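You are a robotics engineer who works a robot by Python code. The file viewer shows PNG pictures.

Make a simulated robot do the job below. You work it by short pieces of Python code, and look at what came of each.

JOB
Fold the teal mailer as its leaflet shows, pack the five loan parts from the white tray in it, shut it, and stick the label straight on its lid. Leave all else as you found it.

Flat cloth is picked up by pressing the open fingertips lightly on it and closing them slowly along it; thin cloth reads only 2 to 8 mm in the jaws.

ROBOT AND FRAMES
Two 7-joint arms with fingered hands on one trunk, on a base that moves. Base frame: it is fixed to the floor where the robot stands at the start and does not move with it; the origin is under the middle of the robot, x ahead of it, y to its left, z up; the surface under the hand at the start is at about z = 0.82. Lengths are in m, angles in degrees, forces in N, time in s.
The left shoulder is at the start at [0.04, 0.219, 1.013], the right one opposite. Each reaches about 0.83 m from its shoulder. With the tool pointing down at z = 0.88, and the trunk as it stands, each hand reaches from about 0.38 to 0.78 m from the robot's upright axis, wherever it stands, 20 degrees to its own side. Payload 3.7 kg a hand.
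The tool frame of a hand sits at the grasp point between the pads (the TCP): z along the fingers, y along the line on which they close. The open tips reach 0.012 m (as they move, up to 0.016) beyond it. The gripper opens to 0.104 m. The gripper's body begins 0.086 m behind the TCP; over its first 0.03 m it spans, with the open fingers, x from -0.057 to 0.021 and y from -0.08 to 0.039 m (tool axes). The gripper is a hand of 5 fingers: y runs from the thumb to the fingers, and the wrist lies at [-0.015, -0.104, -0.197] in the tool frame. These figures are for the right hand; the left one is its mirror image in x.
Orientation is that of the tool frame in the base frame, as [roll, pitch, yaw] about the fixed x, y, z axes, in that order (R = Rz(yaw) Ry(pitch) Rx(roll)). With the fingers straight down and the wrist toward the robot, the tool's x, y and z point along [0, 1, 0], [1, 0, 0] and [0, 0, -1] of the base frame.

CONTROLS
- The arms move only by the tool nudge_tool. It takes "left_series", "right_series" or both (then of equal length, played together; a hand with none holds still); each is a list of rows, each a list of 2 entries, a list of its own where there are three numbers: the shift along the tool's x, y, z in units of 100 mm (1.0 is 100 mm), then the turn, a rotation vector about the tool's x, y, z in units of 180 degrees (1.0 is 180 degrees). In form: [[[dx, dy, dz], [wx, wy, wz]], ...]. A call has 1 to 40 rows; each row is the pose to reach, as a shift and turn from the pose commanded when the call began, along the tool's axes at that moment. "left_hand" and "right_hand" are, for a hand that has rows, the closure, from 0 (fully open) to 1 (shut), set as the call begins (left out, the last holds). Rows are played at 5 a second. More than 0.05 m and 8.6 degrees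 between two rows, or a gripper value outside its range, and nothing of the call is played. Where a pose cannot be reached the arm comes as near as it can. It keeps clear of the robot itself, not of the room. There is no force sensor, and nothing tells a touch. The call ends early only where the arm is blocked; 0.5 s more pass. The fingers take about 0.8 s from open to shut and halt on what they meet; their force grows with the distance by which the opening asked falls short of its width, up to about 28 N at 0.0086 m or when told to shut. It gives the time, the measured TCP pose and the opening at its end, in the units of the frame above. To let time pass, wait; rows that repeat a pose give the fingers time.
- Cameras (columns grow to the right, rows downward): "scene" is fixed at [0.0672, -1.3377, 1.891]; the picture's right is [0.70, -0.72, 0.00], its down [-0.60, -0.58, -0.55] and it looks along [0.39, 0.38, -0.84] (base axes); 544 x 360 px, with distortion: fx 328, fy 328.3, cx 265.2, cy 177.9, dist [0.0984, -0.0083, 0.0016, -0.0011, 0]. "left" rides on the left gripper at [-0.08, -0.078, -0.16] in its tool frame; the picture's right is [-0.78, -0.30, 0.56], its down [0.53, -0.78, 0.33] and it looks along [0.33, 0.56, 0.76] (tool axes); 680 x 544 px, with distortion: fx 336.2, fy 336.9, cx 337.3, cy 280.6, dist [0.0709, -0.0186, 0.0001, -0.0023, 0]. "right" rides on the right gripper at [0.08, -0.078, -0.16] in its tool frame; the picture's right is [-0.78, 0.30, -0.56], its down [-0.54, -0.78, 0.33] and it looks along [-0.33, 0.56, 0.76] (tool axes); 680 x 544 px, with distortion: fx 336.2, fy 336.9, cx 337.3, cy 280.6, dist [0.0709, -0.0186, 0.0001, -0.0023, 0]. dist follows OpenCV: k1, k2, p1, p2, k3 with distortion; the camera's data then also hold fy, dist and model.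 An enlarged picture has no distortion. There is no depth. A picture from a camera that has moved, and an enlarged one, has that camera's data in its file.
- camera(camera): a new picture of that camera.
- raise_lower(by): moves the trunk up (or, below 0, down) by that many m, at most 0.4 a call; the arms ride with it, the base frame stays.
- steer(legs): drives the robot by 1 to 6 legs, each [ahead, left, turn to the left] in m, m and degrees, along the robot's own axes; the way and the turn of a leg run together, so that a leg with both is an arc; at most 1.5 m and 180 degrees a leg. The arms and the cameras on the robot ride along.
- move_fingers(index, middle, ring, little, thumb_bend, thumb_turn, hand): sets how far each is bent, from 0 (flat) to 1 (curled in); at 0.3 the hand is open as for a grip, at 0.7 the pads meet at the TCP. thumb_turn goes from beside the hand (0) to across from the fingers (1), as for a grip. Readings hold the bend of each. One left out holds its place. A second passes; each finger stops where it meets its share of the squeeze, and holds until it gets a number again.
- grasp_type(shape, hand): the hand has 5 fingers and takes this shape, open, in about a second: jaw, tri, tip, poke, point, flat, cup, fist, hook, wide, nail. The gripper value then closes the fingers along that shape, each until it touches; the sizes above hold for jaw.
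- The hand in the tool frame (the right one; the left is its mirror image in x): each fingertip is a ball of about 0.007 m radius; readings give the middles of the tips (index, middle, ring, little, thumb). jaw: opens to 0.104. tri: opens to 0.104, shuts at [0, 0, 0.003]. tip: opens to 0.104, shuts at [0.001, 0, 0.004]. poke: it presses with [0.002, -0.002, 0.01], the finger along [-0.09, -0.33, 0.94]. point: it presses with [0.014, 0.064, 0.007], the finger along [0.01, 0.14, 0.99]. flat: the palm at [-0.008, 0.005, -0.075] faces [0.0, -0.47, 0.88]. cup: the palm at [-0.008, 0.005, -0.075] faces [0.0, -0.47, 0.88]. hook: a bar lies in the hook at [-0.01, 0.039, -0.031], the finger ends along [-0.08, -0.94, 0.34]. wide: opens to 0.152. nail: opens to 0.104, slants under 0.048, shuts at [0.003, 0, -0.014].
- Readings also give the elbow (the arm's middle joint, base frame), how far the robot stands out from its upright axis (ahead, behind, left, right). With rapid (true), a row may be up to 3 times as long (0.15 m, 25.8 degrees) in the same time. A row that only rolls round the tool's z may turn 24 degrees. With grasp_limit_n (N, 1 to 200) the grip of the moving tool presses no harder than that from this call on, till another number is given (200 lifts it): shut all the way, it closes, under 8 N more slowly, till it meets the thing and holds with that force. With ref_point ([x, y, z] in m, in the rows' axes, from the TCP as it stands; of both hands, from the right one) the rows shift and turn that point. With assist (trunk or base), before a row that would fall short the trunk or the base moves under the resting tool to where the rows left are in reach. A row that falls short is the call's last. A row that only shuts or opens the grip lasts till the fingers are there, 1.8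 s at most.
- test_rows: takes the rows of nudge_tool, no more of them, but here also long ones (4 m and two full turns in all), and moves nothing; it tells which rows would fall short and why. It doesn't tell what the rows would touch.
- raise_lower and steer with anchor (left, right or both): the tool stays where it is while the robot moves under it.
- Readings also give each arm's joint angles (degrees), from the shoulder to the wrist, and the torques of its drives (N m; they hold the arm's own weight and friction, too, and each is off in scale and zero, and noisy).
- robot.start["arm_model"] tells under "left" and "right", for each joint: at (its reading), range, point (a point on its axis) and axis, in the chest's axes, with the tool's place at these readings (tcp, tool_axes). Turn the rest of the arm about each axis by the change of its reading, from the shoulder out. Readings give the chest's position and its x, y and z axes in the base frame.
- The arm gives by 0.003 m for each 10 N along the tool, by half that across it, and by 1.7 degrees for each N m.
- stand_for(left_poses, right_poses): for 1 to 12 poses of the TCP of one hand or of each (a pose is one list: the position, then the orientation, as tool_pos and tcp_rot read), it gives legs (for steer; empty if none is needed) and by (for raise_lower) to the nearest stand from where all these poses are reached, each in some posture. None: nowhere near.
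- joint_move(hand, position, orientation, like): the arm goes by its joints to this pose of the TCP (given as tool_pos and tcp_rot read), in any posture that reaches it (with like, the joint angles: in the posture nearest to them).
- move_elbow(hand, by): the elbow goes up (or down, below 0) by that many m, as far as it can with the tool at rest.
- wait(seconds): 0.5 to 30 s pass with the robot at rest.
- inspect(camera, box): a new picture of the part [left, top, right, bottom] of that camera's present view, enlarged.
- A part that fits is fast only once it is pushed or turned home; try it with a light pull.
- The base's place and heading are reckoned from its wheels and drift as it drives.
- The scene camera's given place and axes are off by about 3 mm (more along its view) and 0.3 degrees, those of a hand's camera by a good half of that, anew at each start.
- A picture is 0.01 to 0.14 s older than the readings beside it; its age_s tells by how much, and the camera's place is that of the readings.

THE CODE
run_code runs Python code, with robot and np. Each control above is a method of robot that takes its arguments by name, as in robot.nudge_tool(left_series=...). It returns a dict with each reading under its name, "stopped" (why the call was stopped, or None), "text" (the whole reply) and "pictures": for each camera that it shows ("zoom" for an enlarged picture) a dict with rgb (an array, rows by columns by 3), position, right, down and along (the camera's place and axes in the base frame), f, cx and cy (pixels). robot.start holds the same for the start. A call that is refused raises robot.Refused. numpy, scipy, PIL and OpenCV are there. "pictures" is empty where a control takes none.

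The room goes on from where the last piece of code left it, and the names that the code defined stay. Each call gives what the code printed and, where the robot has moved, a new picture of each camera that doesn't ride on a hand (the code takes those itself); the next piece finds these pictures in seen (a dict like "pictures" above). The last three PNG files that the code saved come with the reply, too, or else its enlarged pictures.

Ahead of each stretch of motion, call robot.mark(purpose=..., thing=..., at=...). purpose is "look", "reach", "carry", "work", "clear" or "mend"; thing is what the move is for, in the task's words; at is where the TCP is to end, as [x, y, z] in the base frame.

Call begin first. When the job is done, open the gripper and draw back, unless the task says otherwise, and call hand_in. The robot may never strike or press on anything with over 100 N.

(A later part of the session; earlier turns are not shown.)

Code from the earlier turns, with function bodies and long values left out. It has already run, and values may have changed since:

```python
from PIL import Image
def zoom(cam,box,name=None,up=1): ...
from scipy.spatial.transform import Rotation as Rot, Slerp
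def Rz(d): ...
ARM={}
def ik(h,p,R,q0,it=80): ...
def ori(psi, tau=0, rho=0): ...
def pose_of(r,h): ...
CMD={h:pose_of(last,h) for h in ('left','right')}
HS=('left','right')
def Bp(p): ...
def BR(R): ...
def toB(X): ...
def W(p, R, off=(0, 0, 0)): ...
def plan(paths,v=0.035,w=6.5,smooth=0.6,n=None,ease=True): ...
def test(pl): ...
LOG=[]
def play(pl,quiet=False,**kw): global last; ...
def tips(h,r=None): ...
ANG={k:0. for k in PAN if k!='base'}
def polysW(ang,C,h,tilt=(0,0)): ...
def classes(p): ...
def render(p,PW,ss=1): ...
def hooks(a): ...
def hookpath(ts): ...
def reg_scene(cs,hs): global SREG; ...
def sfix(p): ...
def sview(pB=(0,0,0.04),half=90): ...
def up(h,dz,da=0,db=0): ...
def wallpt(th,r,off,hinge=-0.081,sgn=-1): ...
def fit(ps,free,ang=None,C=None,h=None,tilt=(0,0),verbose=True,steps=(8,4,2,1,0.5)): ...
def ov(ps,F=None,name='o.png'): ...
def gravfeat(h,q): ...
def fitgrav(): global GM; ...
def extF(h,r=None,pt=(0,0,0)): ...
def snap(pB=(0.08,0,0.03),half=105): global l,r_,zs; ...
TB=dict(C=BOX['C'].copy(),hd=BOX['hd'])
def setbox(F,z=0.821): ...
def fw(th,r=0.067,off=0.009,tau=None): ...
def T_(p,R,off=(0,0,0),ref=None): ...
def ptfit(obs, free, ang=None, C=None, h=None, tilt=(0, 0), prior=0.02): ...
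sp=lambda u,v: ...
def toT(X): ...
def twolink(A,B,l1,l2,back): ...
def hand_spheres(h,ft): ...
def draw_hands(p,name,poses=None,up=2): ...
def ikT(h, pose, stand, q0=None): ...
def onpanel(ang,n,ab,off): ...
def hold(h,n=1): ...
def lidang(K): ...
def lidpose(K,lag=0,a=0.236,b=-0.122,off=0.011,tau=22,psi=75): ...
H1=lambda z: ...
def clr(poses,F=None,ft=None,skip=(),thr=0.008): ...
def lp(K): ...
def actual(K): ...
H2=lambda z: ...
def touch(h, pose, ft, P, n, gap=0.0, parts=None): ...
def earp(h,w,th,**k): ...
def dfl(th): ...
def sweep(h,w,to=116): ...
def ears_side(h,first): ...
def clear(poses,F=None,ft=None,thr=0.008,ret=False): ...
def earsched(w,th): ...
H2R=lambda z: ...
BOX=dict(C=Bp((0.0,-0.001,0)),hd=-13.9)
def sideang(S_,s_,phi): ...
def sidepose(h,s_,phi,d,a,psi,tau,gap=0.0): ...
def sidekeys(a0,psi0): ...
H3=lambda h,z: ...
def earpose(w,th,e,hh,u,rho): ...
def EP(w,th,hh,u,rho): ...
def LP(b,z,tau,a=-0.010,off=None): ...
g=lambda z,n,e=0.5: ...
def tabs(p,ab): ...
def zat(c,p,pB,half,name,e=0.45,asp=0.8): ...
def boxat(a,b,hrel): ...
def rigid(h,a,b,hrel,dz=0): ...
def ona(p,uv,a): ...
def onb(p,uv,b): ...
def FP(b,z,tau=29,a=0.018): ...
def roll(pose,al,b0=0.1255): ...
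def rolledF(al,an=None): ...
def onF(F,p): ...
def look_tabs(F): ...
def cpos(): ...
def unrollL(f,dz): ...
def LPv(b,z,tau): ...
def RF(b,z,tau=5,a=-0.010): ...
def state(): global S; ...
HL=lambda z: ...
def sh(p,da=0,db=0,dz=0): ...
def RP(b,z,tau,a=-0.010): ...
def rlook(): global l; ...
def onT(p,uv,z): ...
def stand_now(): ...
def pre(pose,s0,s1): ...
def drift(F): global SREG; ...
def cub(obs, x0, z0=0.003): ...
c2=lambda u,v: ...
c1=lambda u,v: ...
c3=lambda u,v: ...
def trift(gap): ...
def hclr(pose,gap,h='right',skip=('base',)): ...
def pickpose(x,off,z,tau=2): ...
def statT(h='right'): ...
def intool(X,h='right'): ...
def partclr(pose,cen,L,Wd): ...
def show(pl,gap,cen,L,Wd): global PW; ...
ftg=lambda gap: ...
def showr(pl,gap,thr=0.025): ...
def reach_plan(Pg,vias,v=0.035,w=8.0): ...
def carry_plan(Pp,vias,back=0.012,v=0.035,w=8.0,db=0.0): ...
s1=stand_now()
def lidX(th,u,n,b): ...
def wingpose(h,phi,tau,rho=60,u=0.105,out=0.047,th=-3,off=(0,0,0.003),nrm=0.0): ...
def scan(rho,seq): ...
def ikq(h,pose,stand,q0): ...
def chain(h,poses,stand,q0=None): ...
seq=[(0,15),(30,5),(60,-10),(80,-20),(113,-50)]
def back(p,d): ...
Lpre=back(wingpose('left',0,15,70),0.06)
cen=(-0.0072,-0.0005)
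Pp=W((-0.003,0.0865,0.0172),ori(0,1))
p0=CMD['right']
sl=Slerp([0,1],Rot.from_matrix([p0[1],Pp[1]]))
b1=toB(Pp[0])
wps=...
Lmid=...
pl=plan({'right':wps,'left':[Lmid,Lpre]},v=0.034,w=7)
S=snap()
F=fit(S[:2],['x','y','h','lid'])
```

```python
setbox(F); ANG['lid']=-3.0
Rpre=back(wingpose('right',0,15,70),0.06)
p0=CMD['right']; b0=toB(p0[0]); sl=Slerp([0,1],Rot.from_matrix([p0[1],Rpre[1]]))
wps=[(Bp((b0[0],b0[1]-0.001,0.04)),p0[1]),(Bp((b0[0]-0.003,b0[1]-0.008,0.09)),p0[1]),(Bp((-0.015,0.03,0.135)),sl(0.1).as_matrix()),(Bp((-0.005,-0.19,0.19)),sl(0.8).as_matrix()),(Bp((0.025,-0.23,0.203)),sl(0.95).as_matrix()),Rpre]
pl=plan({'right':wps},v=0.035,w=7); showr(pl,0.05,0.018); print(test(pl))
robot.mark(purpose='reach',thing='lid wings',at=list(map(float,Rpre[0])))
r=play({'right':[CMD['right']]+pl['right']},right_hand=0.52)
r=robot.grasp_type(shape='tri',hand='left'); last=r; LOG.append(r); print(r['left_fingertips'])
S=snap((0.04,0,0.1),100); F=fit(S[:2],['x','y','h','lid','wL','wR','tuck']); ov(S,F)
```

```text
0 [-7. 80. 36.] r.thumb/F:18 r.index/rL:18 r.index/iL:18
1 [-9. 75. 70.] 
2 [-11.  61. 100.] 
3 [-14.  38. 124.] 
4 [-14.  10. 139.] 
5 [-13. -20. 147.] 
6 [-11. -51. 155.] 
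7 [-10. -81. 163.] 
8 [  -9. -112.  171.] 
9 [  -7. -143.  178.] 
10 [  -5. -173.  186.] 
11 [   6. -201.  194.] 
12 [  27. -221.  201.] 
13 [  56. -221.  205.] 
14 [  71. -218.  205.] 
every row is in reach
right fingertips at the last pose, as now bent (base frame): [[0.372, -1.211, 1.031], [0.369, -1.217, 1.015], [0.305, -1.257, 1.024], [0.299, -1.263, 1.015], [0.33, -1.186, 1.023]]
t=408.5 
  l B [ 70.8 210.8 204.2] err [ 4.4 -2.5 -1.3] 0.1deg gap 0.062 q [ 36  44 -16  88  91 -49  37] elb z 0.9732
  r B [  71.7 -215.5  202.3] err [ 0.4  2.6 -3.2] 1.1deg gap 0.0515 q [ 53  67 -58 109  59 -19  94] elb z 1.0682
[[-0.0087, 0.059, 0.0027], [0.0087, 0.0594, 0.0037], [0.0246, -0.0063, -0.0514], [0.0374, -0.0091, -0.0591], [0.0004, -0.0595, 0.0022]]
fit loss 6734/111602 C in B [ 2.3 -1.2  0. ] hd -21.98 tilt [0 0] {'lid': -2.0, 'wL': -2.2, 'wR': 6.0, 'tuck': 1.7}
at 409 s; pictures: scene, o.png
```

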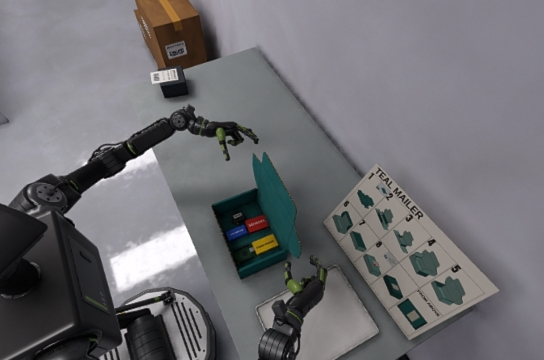

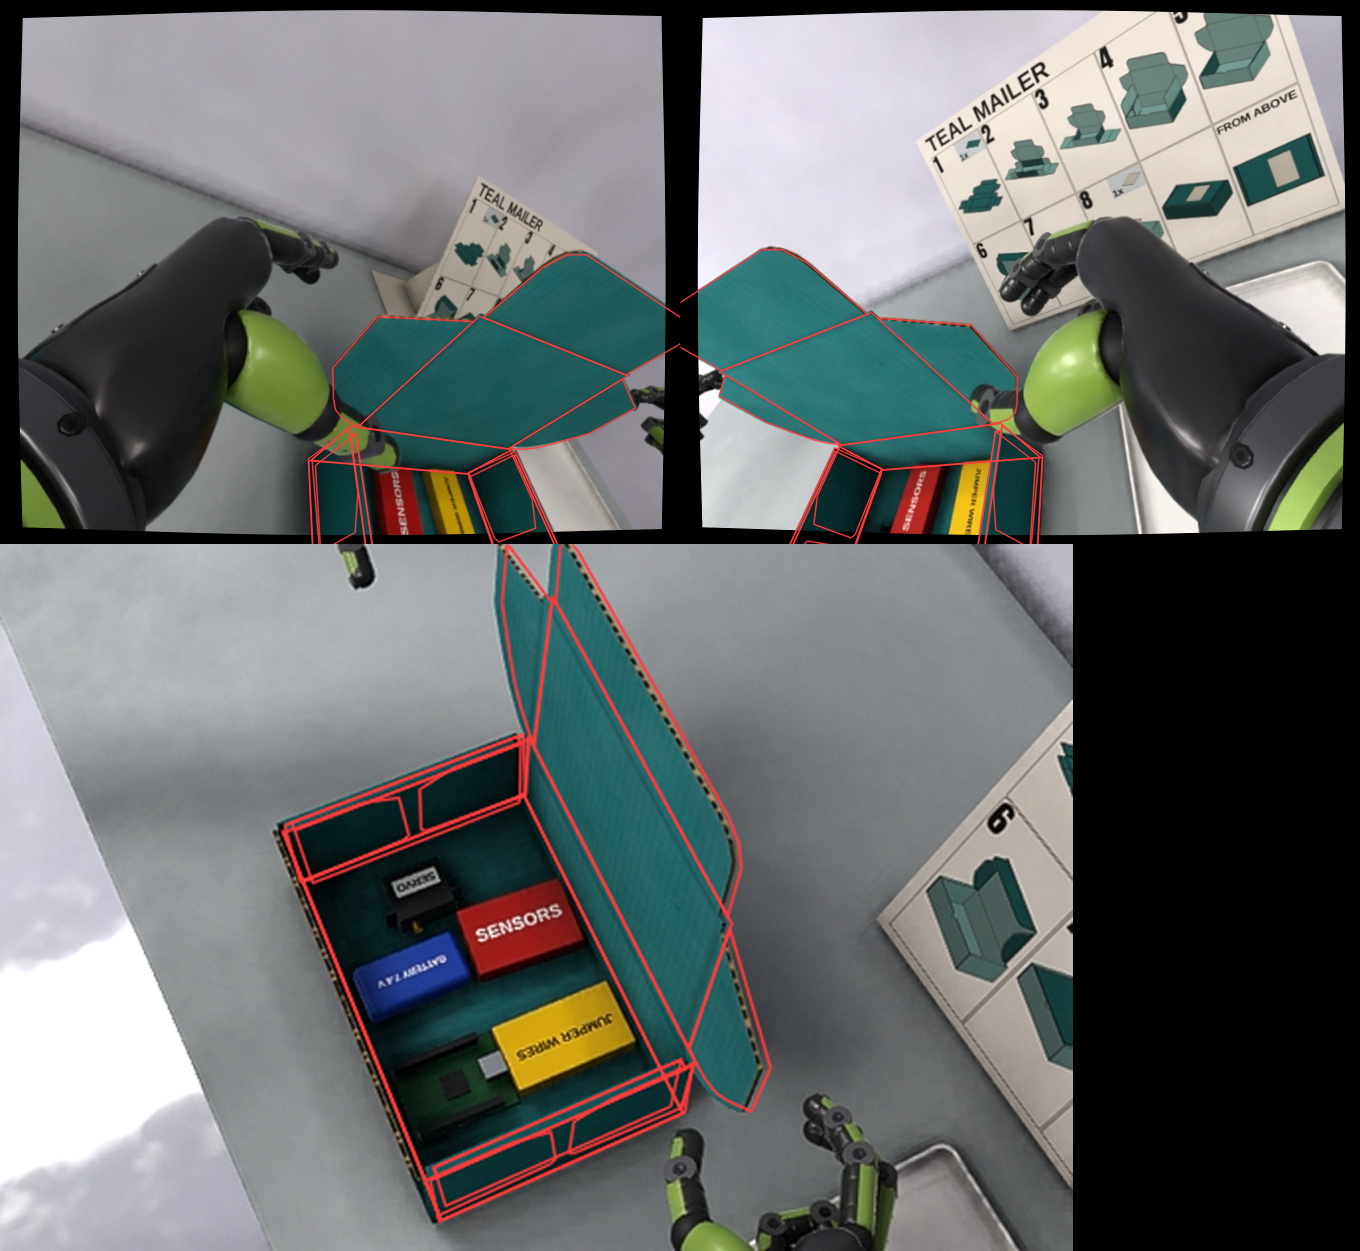

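```python
setbox(F); ANG.update(lid=-2.0,wL=-2.0,wR=6.0,tuck=1.5)
FL_=fit([S[0]],['x','y','z','h','lid','wL']); FR_=fit([S[1]],['x','y','z','h','lid','wR'])
def wpt(Fx,h,u=0.105,out=0.047):
    s=1 if h=='left' else -1; f=np.radians(Fx[0]['wL' if s>0 else 'wR'])
    return Fx[1]+Rz(Fx[2])@lidX(Fx[0]['lid'],u,out*np.sin(f),s*(0.114+out*np.cos(f)))
for h,Fx in (('left',FL_),('right',FR_)): print(h,np.round(toB(wpt(Fx,h))*1000,1),np.round(toB(wpt(F,h))*1000,1))
zb=sview((0,0,0.02),48); Fs=fit([zb],['x','y','h']); 
Image.fromarray((255*(np.array(Image.fromarray(zb['rgb']).resize((1088,720),Image.LANCZOS))/255.)**0.5).astype('uint8')).save('z3.png'); print(zb['rgb'].shape)
```

```text
fit loss 646/53624 C in B [1.9 1.8 1.5] hd -21.90 tilt [0 0] {'lid': -1.2, 'wL': -1.0}
fit loss 5761/57978 C in B [-0.6 -1.5  0. ] hd -22.14 tilt [0 0] {'lid': -1.9, 'wR': 7.1}
left [ 85.7 163.  185.5] [ 86.5 161.  183.9]
right [  77.6 -162.4  184.2] [  79.8 -160.7  184.1]
fit loss 1766/90155 C in B [-0.4  0.9  0. ] hd -23.18 tilt [0 0] {}
(358, 544, 3)
at 409 s; pictures: z3.png
```

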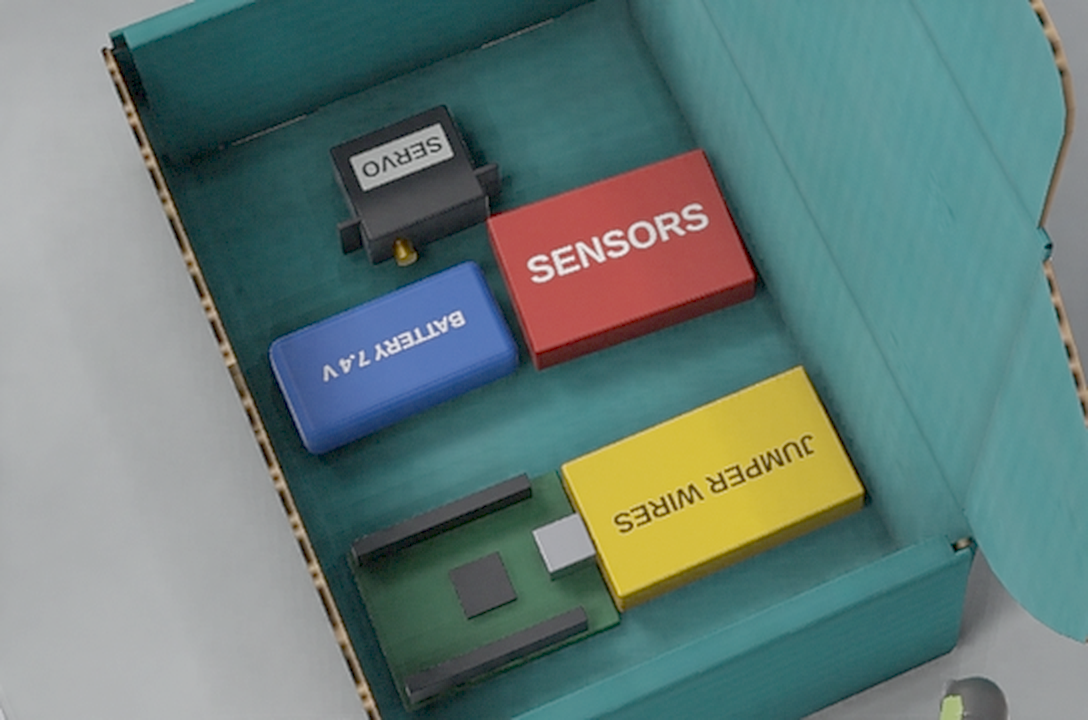

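```python
def errs(): return {h:pose_of(last,h)[0]-CMD[h][0] for h in HS}
E=errs()
def comp(p,h,k=1.0): return (p[0]-k*E[h],p[1])
PH0={'left':-1.5,'right':6.5}; DB={'left':0.001,'right':-0.001}
G={h:comp(sh(wingpose(h,PH0[h],12,70,th=-1.7),0,DB[h],0),h,0.8) for h in HS}
pl=plan({h:[G[h]] for h in HS},v=0.018)
for i in range(len(pl['left'])): print(i,clr({h:pl[h][i] for h in HS},ft={'left':[[-x,y,z] for x,y,z in trift(0.036)],'right':trift(0.036)},thr=0.012))
robot.mark(purpose='reach',thing='lid wings',at=list(map(float,G['right'][0])))
r=play(pl,left_hand=0.66,right_hand=0.66)
for h in HS: print(np.round(tips(h)*1000,1)[[0,1,4]].tolist())
S=snap((0.04,0,0.1),100); ov(S)
```

```text
0 
1 l.index/wL:5 l.middle/wL:11 r.index/wR:10
2 l.index/wL:-6 l.middle/wL:-1 r.index/wR:3 r.middle/wR:6
3 l.index/wL:-1 l.middle/wL:0 r.index/wR:4 r.middle/wR:5
4 l.index/wL:1 l.middle/wL:2 r.index/wR:5 r.middle/wR:6
t=411.5 
  l B [ 86.2 165.8 184.9] err [ 4.8 -1.  -1.2] 0.4deg gap 0.0348 q [ 39  38 -19  83  91 -49  32] elb z 0.9643
  r B [  80.  -164.3  184.1] err [ 2.3  2.3 -3.5] 0.9deg gap 0.0368 q [ 44  55 -48 110  35 -29 108] elb z 1.0183
[[111.5, 163.8, 193.7], [110.0, 168.8, 175.3], [60.9, 158.0, 183.4]]
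[[105.4, -164.3, 192.0], [105.1, -170.9, 174.8], [56.2, -154.4, 181.2]]
at 412 s; pictures: scene, o.png
```

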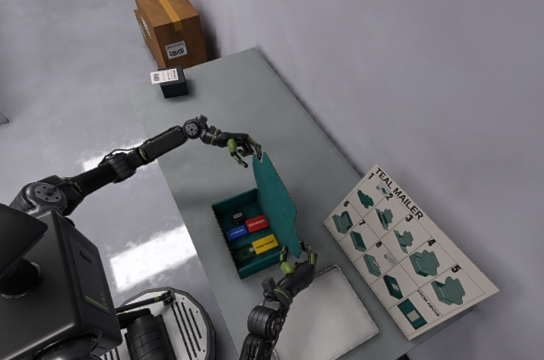

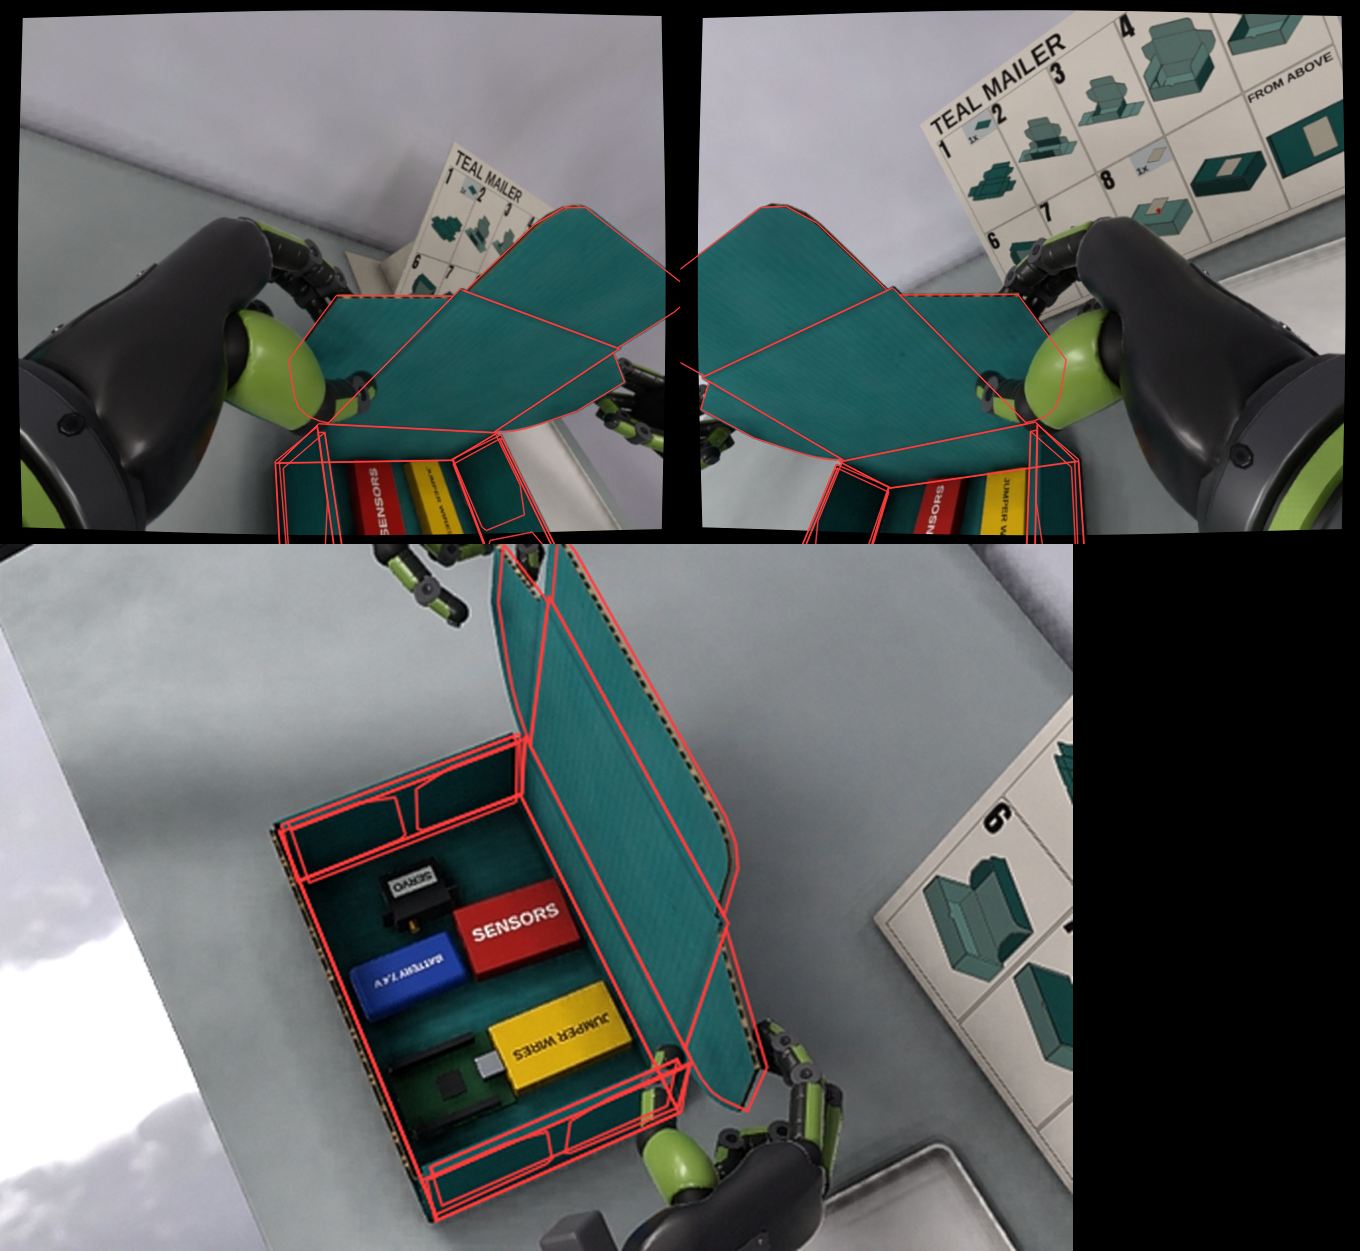

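```python
r=play({h:hold(h,1) for h in HS},left_hand=1.0,right_hand=1.0,grasp_limit_n=20)
for h in HS: print(np.round(tips(h)*1000,1)[[0,1,4]].tolist(), last[h+'_fingertips'][0],last[h+'_fingertips'][4])
S=snap((0.04,0,0.1),100); F=fit(S[:2],['x','y','h','lid','wL','wR']); ov(S,F)
def foldpath(h,phis):
    o=[]
    for f in phis:
        tau=np.interp(f,[0,30,60,80],[12,4,-10,-19]); ph=f+PH0[h]*max(0,1-f/30)
        o.append(comp(sh(wingpose(h,ph,tau,70,th=np.interp(f,[0,30],[-1.7,-3.5])),0,DB[h],0),h,0.8))
    return o
pl={h:foldpath(h,np.r_[3,8,np.linspace(14,76,11),80]) for h in HS}
print(test(pl))
```

```text
t=414.2 
  l B [ 86.2 165.5 184.8] err [ 4.8 -1.2 -1.3] 0.4deg gap 0.0 q [ 39  38 -19  83  91 -49  32] elb z 0.9643
  r B [  80.  -163.8  184.2] err [ 2.3  2.7 -3.4] 0.9deg gap 0.0009 q [ 44  55 -48 110  35 -30 108] elb z 1.0183
[[90.2, 158.5, 193.7], [90.0, 167.0, 172.0], [78.2, 160.8, 183.7]] [-0.0108, 0.0031, 0.0042] [-0.0004, -0.0087, 0.0034]
[[88.7, -159.8, 189.3], [87.3, -167.1, 176.8], [74.5, -160.5, 182.5]] [0.0068, 0.0073, 0.0043] [-0.0008, -0.0063, 0.0019]
fit loss 7421/134326 C in B [ 2.6 -0.8  0. ] hd -21.79 tilt [0 0] {'lid': 4.0, 'wL': 3.0, 'wR': 6.7}
every row is in reach
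left fingertips at the last pose, as now bent (base frame): [[0.457, -0.878, 1.017], [0.449, -0.874, 0.996], [0.4, -0.827, 1.011], [0.393, -0.821, 1.002], [0.444, -0.883, 1.009]]
right fingertips at the last pose, as now bent (base frame): [[0.362, -1.114, 1.012], [0.355, -1.115, 0.999], [0.288, -1.108, 1.01], [0.278, -1.107, 1.003], [0.356, -1.102, 1.008]]
at 414 s; pictures: scene, o.png
```

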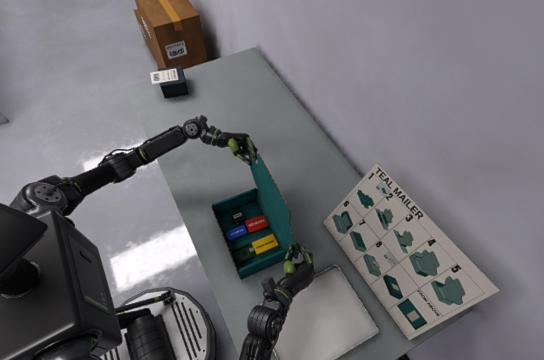

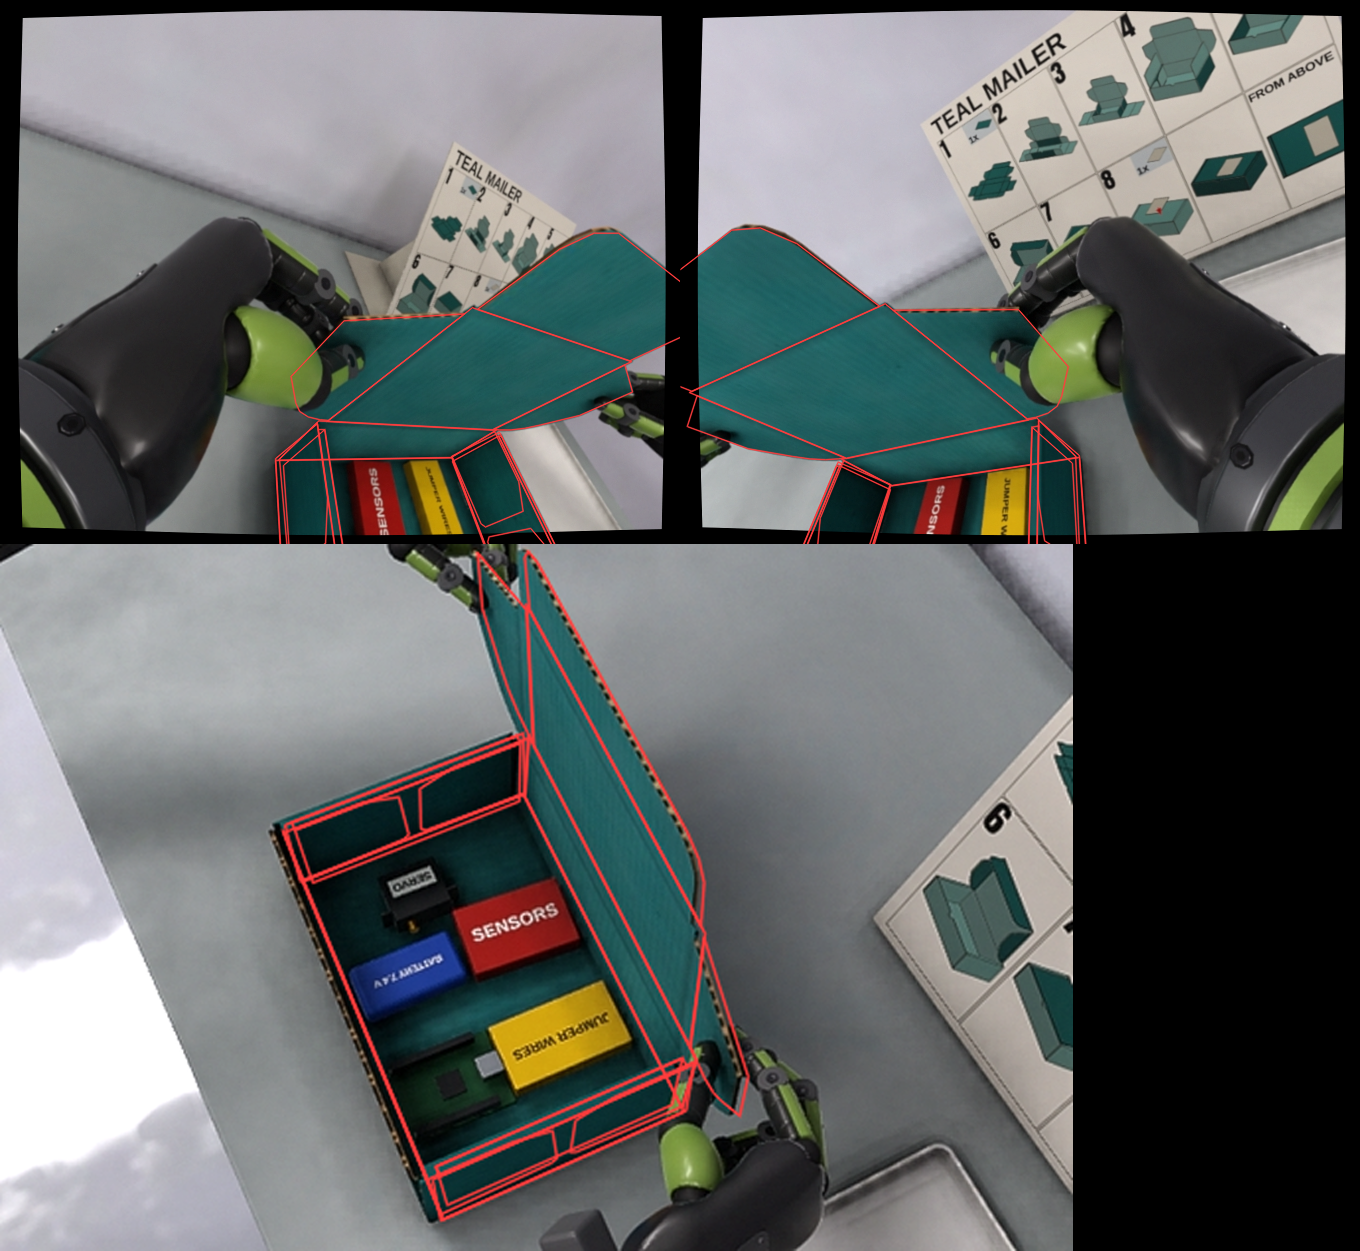

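```python
zL=zoom('left',[270,270,410,420]); zR=zoom('right',[280,270,420,420])
a_=np.array(Image.fromarray(zL['rgb'])); b_=np.array(Image.fromarray(zR['rgb']))
Image.fromarray((255*(np.concatenate([a_,b_],1)/255.)**0.5).astype('uint8')).save('z1.png')
z1=sview((0.08,-0.16,0.18),28); z2=sview((0.08,0.16,0.18),28)
Image.fromarray((255*(np.concatenate([z2['rgb'],z1['rgb']],1)/255.)**0.5).astype('uint8')).save('z2.png')
zo1=zoom('left',[560,340,680,460]); zo2=zoom('right',[0,370,120,490])
Image.fromarray((255*(np.concatenate([zo1['rgb'],zo2['rgb']],1)/255.)**0.5).astype('uint8')).save('z3.png')
for h in HS: print(h,np.round(toB(wpt(F,h))*1000,1),extF(h))
```

```text
left [ 73.2 160.4 183.6] [ 2.2  1.4 -1.7]
right [  71.3 -161.3  183.4] [-0.9 -1.9 -1.2]
at 414 s; pictures: z1.png, z2.png, z3.png
```

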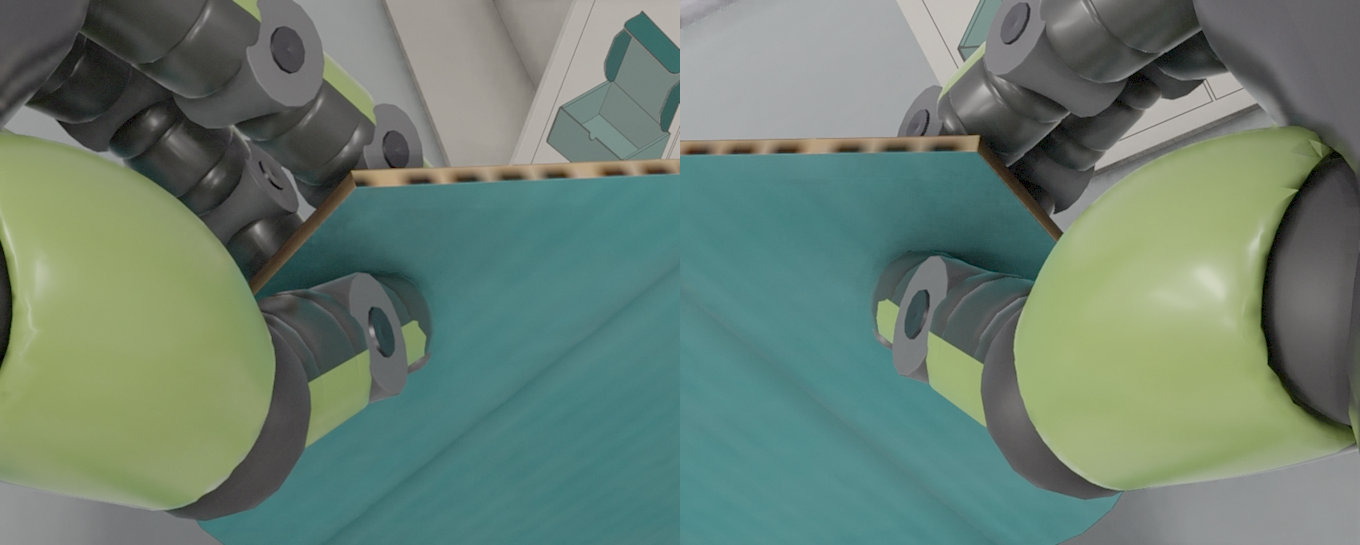

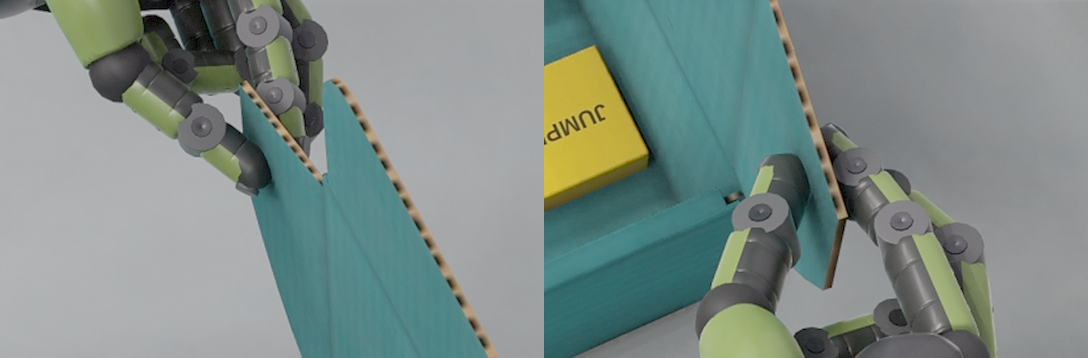

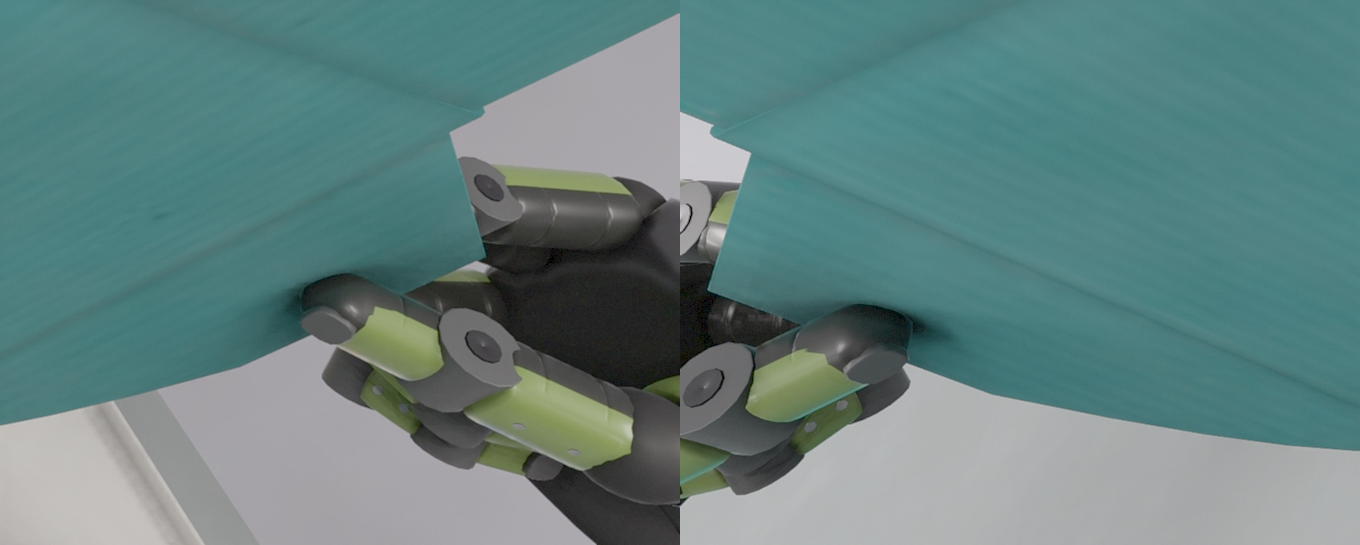

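```python
setbox(F)
OFF={h:intool(wpt(F,h),h)[0] for h in HS}; print(OFF)
E=errs(); PH1={'left':3.0,'right':6.7}
def foldpath(h,phis):
    o=[]
    for f in phis:
        k=max(0,1-f/30); tau=np.interp(f,[0,30,60,80],[12,3,-10,-19])
        ph=f+PH1[h]*k; off=OFF[h]*[1,np.interp(f,[0,80],[1,0.75]),1]
        p=wingpose(h,ph,tau,70,th=np.interp(f,[0,25],[4,-4]),off=off)
        # blend the small orientation difference from the present pose
        R0_=wingpose(h,PH1[h],12,70,th=4)[1]; dR=Rot.from_matrix(R0_.T@CMD[h][1]).as_rotvec()*k
        R=p[1]@Rot.from_rotvec(dR).as_matrix(); o.append(comp((p[0]+p[1]@off-R@off,R),h,np.interp(f,[0,60],[1,0.6])))
    return o
for h in HS: print(np.round((foldpath(h,[0])[0][0]-CMD[h][0])*1000,1))
pl={h:foldpath(h,np.r_[3,8,np.linspace(14,76,11),80]) for h in HS}
print(test(pl)[:60]); print(clr({h:pl[h][-1] for h in HS},F=(dict(ANG,wL=80,wR=80,lid=-4),BOX['C'],BOX['hd'],(0,0)),thr=0.02))
robot.mark(purpose='work',thing='lid wings',at=list(map(float,pl['right'][-1][0])))
r=play(pl); ANG.update(lid=-4,wL=80,wR=80)
S=snap((0.04,0,0.1),100); F=fit(S,['x','y','h','lid','wL','wR']); ov(S,F)
```

```text
{'left': array([-0.0003, -0.0137,  0.003 ]), 'right': array([-0.0005, -0.009 ,  0.0001])}
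[0.  0.1 0.1]
[-0.  -0.   0.1]
every row is in reach
left fingertips at the last pose, as n
l.index/wL:3 l.middle/wL:3 l.thumb/wL:-9 r.index/wR:3 r.middle/wR:5 r.thumb/wR:-8
t=417.5 
  l B [ 44.1 136.6 186.3] err [ 2.6  3.2 -0.8] 0.8deg gap 0.0 q [ 27  19 -23 122  -5 -80 116] elb z 0.8906
  r B [  44.  -131.9  188.9] err [-0.  -2.2  0.3] 0.9deg gap 0.0008 q [  42   22  -49  122  -13 -100  140] elb z 0.9329
fit loss 6265/193493 C in B [5.1 0.3 0. ] hd -21.76 tilt [0 0] {'lid': 1.2, 'wL': 68.5, 'wR': 69.6}
at 417 s; pictures: scene, o.png
```

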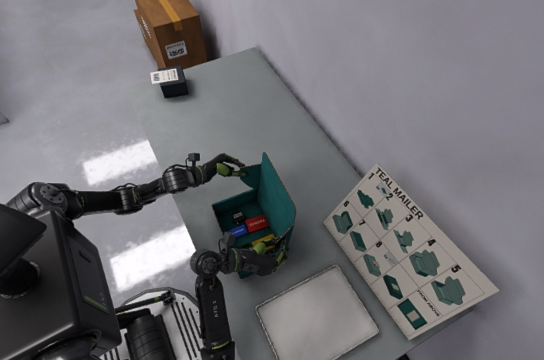

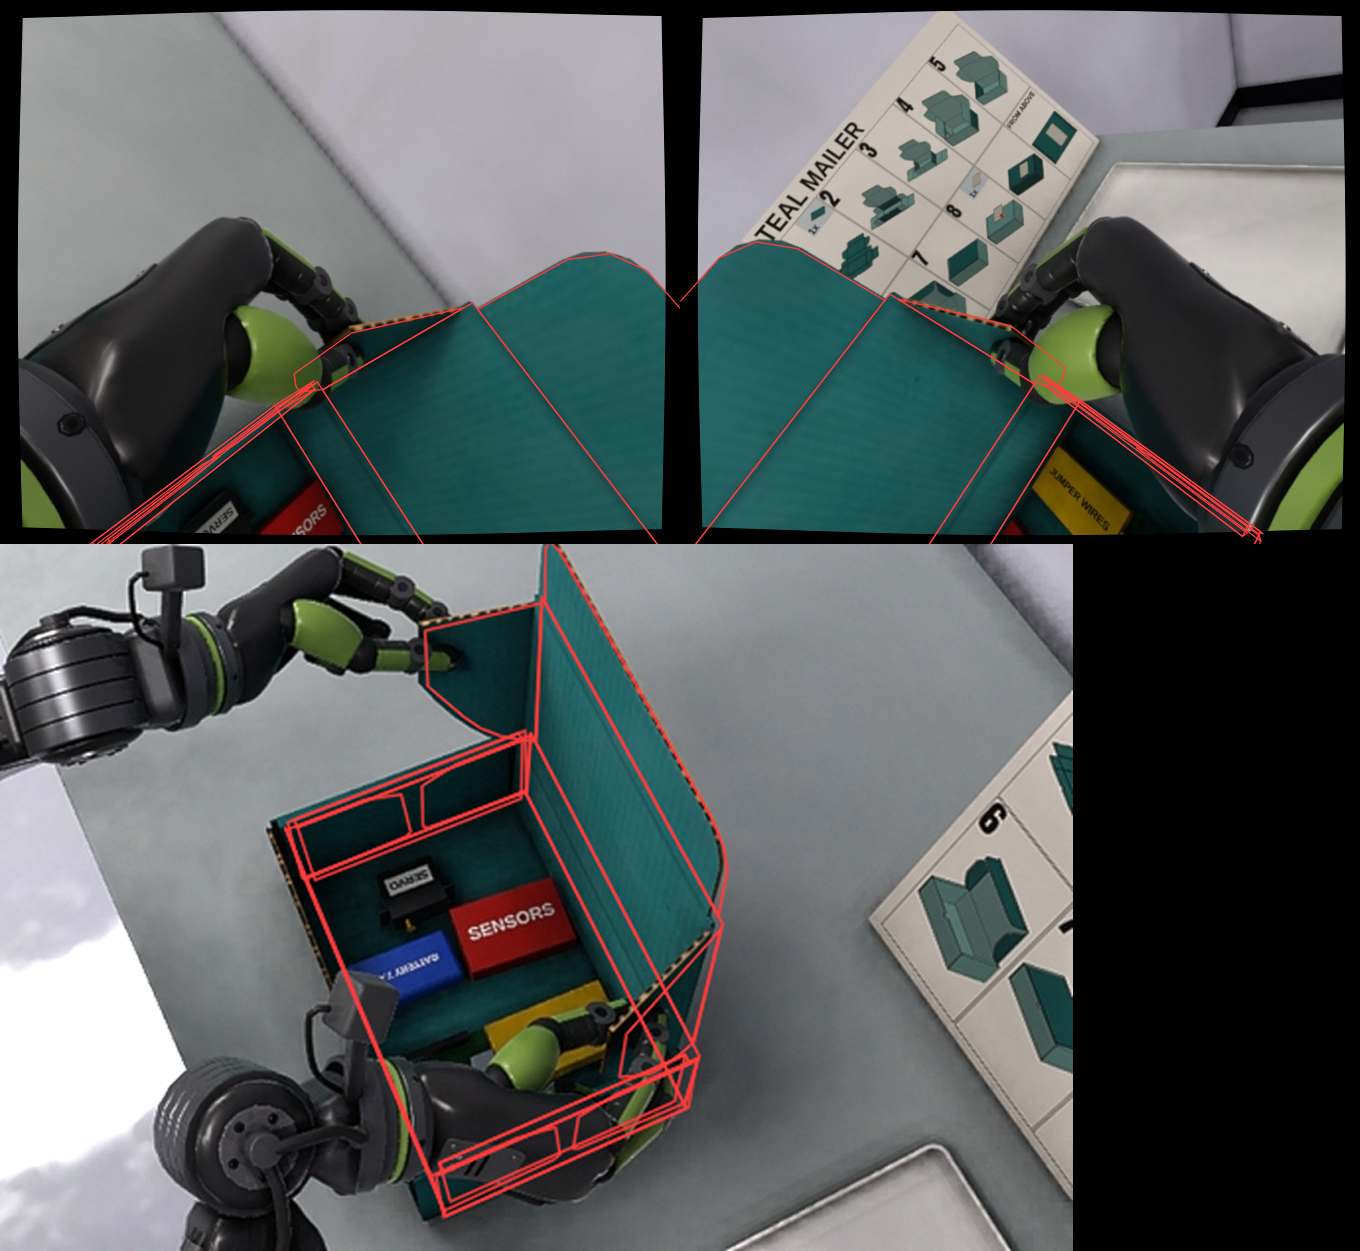

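```python
FL_=fit([S[0]],['x','y','lid','wL']); FR_=fit([S[1]],['x','y','lid','wR'],); Fs=fit([S[2]],['x','y','h','lid','wL','wR'])
F=fit(S[:2],['x','y','h','lid','wL','wR'])
for h,Fx in (('left',FL_),('right',FR_)): print(h,np.round(intool(wpt(Fx,h),h)*1000,1),np.round(intool(wpt(F,h),h)*1000,1),last[h+'_fingertips'][0],last[h+'_fingertips'][4],extF(h))
```

```text
fit loss 216/84055 C in B [2.7 1.7 0. ] hd -21.79 tilt [0 0] {'lid': 1.5, 'wL': 68.3}
fit loss 3987/86827 C in B [ 2.7 -0.6  0. ] hd -21.79 tilt [0 0] {'lid': 1.0, 'wR': 71.5}
fit loss 1232/22611 C in B [-1.9  3.2  0. ] hd -22.65 tilt [0 0] {'lid': -0.2, 'wL': 69.5, 'wR': 74.2}
fit loss 4373/170882 C in B [-1.3  2.5  0. ] hd -23.32 tilt [0 0] {'lid': -2.0, 'wL': 70.6, 'wR': 69.9}
left [[ 5.6 -5.6 -2.4]] [[ 1.1 -5.5  1.6]] [-0.0079, 0.0034, 0.0045] [0.0008, -0.0081, 0.0025] [ 1.2 -4.5 -2. ]
right [[-7.7 -4.3 -2. ]] [[-6.3 -6.1 -3.8]] [0.0075, 0.0061, 0.0041] [0.0, -0.0055, 0.0021] [-0.3  4.8 -3.5]
at 417 s; pictures: none, as the robot has not moved
```

```python
ANG.update(lid=-0.5,wL=69.5,wR=70.5); E=errs()
def blend(h,gen,ts):
    # gen(t) gives pose; remove the offset to the present command gradually
    p0=gen(0.0); dp=CMD[h][0]-p0[0]; dR=Rot.from_matrix(p0[1].T@CMD[h][1]).as_rotvec(); o=[]
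    for t in ts:
        p=gen(t); o.append((p[0]+dp*(1-t),p[1]@Rot.from_rotvec(dR*(1-t)).as_matrix()))
    return o,dp
def gen1(h):
    return lambda t: comp(wingpose(h,70+22*t,-9-19*t,70,u=0.110,out=0.045,th=-0.5-3*t,off=(0,-0.0055+0.004*t,0)),h,0.7)
pl1={}
for h in HS: pl1[h],dp=blend(h,gen1(h),[0.25,0.55,0.8,1.0]); print(h,np.round(dp*1000,1))
def push(h,phi,tau,yf=0.0295,nrm=-0.008): return comp(wingpose(h,phi,tau,70,u=0.110,out=0.046,th=-3.5,off=(0,yf,0.004),nrm=nrm),h,0.7)
pl2={h:[push(h,93,-31,0.015),push(h,96,-35,0.023),push(h,102,-41),push(h,109,-47),push(h,114,-51),push(h,116,-52)] for h in HS}
mir=lambda ft:[[-x,y,z] for x,y,z in ft]
for i,(f,gp) in enumerate(zip((93,96,102,109,114,116),(0.016,0.032,0.041,0.041,0.041,0.041))):
    print(f,np.round(toB(pl2['left'][i][0])*1000),np.round(toB(pl2['right'][i][0])*1000),clr({h:pl2[h][i] for h in HS},F=(dict(ANG,wL=f,wR=f,lid=-3.5),BOX['C'],BOX['hd'],(0,0)),ft={'right':trift(gp),'left':mir(trift(gp))},thr=0.02),'wr',[np.round(toB(pl2[h][i][0]+pl2[h][i][1]@[0,-0.104,-0.197])[1]*1000) for h in HS])
print(test({h:pl1[h]+pl2[h] for h in HS})[:400])
```

```text
left [ 1.4  0.9 -2.5]
right [ 2.7  2.1 -0.3]
93 [ 30. 106. 197.] [  32. -107.  196.] l.index/wL:-1 l.middle/wL:-1 l.thumb/wL:10 r.index/wR:-1 r.middle/wR:-1 r.thumb/wR:9 wr [np.float64(107.0), np.float64(-108.0)]
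96 [ 26.  97. 199.] [ 28. -98. 198.] l.index/wL:-1 l.middle/wL:-1 r.index/wR:0 r.middle/wR:0 wr [np.float64(103.0), np.float64(-103.0)]
102 [ 23.  86. 201.] [ 25. -87. 200.] l.index/wL:-1 l.middle/wL:-1 r.index/wR:-1 r.middle/wR:-1 wr [np.float64(94.0), np.float64(-94.0)]
109 [ 24.  81. 201.] [ 26. -81. 201.] l.index/wL:1 l.middle/wL:1 r.index/wR:1 r.middle/wR:1 wr [np.float64(85.0), np.float64(-86.0)]
114 [ 26.  77. 202.] [ 28. -77. 201.] l.index/wL:2 l.middle/wL:2 r.index/wR:2 r.middle/wR:2 wr [np.float64(78.0), np.float64(-79.0)]
116 [ 27.  75. 202.] [ 28. -75. 201.] l.index/wL:3 l.middle/wL:2 r.index/wR:2 r.middle/wR:2 wr [np.float64(73.0), np.float64(-74.0)]
every row is in reach
left fingertips at the last pose, as now bent (base frame): [[0.431, -0.922, 1.027], [0.426, -0.922, 1.014], [0.369, -0.876, 1.017], [0.361, -0.872, 1.008], [0.419, -0.929, 1.023]]
right fingertips at the last pose, as now bent (base frame): [[0.374, -1.066, 1.023], [0.367, -1.063, 1.008], [0.297, -1.055, 1.015], [0.289, -1.052, 1.006], [0.369, -1.053, 1.02]]
at 417 s; pictures: scene
```

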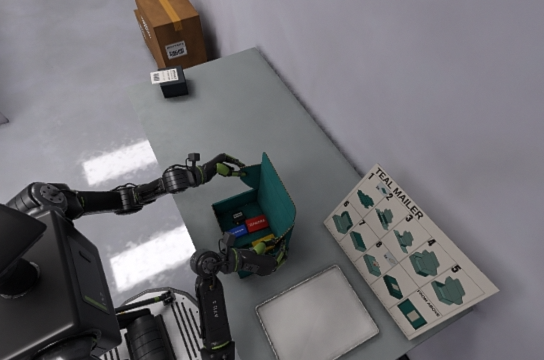

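```python
pl2={h:[push(h,93,-31,0.015),push(h,96,-36,0.023),push(h,102,-43),push(h,109,-50),push(h,113,-54),push(h,115,-56)] for h in HS}
robot.mark(purpose='work',thing='lid wings',at=list(map(float,pl2['right'][-1][0])))
r=play(pl1,quiet=True); r=play(pl2,left_hand=0.62,right_hand=0.62); ANG.update(lid=-3,wL=113,wR=113)
for h in HS: print(np.round(tips(h)*1000,1)[[0,1,4]].tolist(),extF(h))
S=snap((0.04,0,0.1),100); F=fit(S,['x','y','h','lid','wL','wR']); ov(S,F)
FL_=fit([S[0]],['x','y','lid','wL']); FR_=fit([S[1]],['x','y','lid','wR'],); Fs=fit([S[2]],['x','y','h','lid','wL','wR'])
```

```text
t=420.2 
  l B [ 28.   77.5 201.1] err [ 3.7  0.5 -1.2] 0.1deg gap 0.0413 q [ 28  13 -29 125  -9 -84 128] elb z 0.8792
  r B [ 28.9 -77.  198.1] err [ 2.7  0.7 -3.4] 1.1deg gap 0.0429 q [  39   13  -49  121  -19 -100  147] elb z 0.9149
[[46.7, 98.5, 199.8], [41.4, 98.2, 182.4], [18.1, 52.4, 208.8]] [ 0.7 -1.3 -3.6]
[[48.6, -100.5, 197.1], [43.1, -99.2, 179.0], [18.8, -52.4, 206.2]] [-0.7  3.3 -0.6]
fit loss 6080/209298 C in B [-1.3  2.2  0. ] hd -21.20 tilt [0 0] {'lid': -3.4, 'wL': 116.0, 'wR': 102.0}
fit loss 462/91313 C in B [5.9 4.7 0. ] hd -21.79 tilt [0 0] {'lid': 0.9, 'wL': 91.3}
fit loss 3229/95126 C in B [5.  1.5 0. ] hd -21.79 tilt [0 0] {'lid': -0.0, 'wR': 129.3}
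fit loss 1193/22859 C in B [-6.4  7.1  0. ] hd -22.62 tilt [0 0] {'lid': -4.6, 'wL': 120.4, 'wR': 114.2}
at 420 s; pictures: scene, o.png
```

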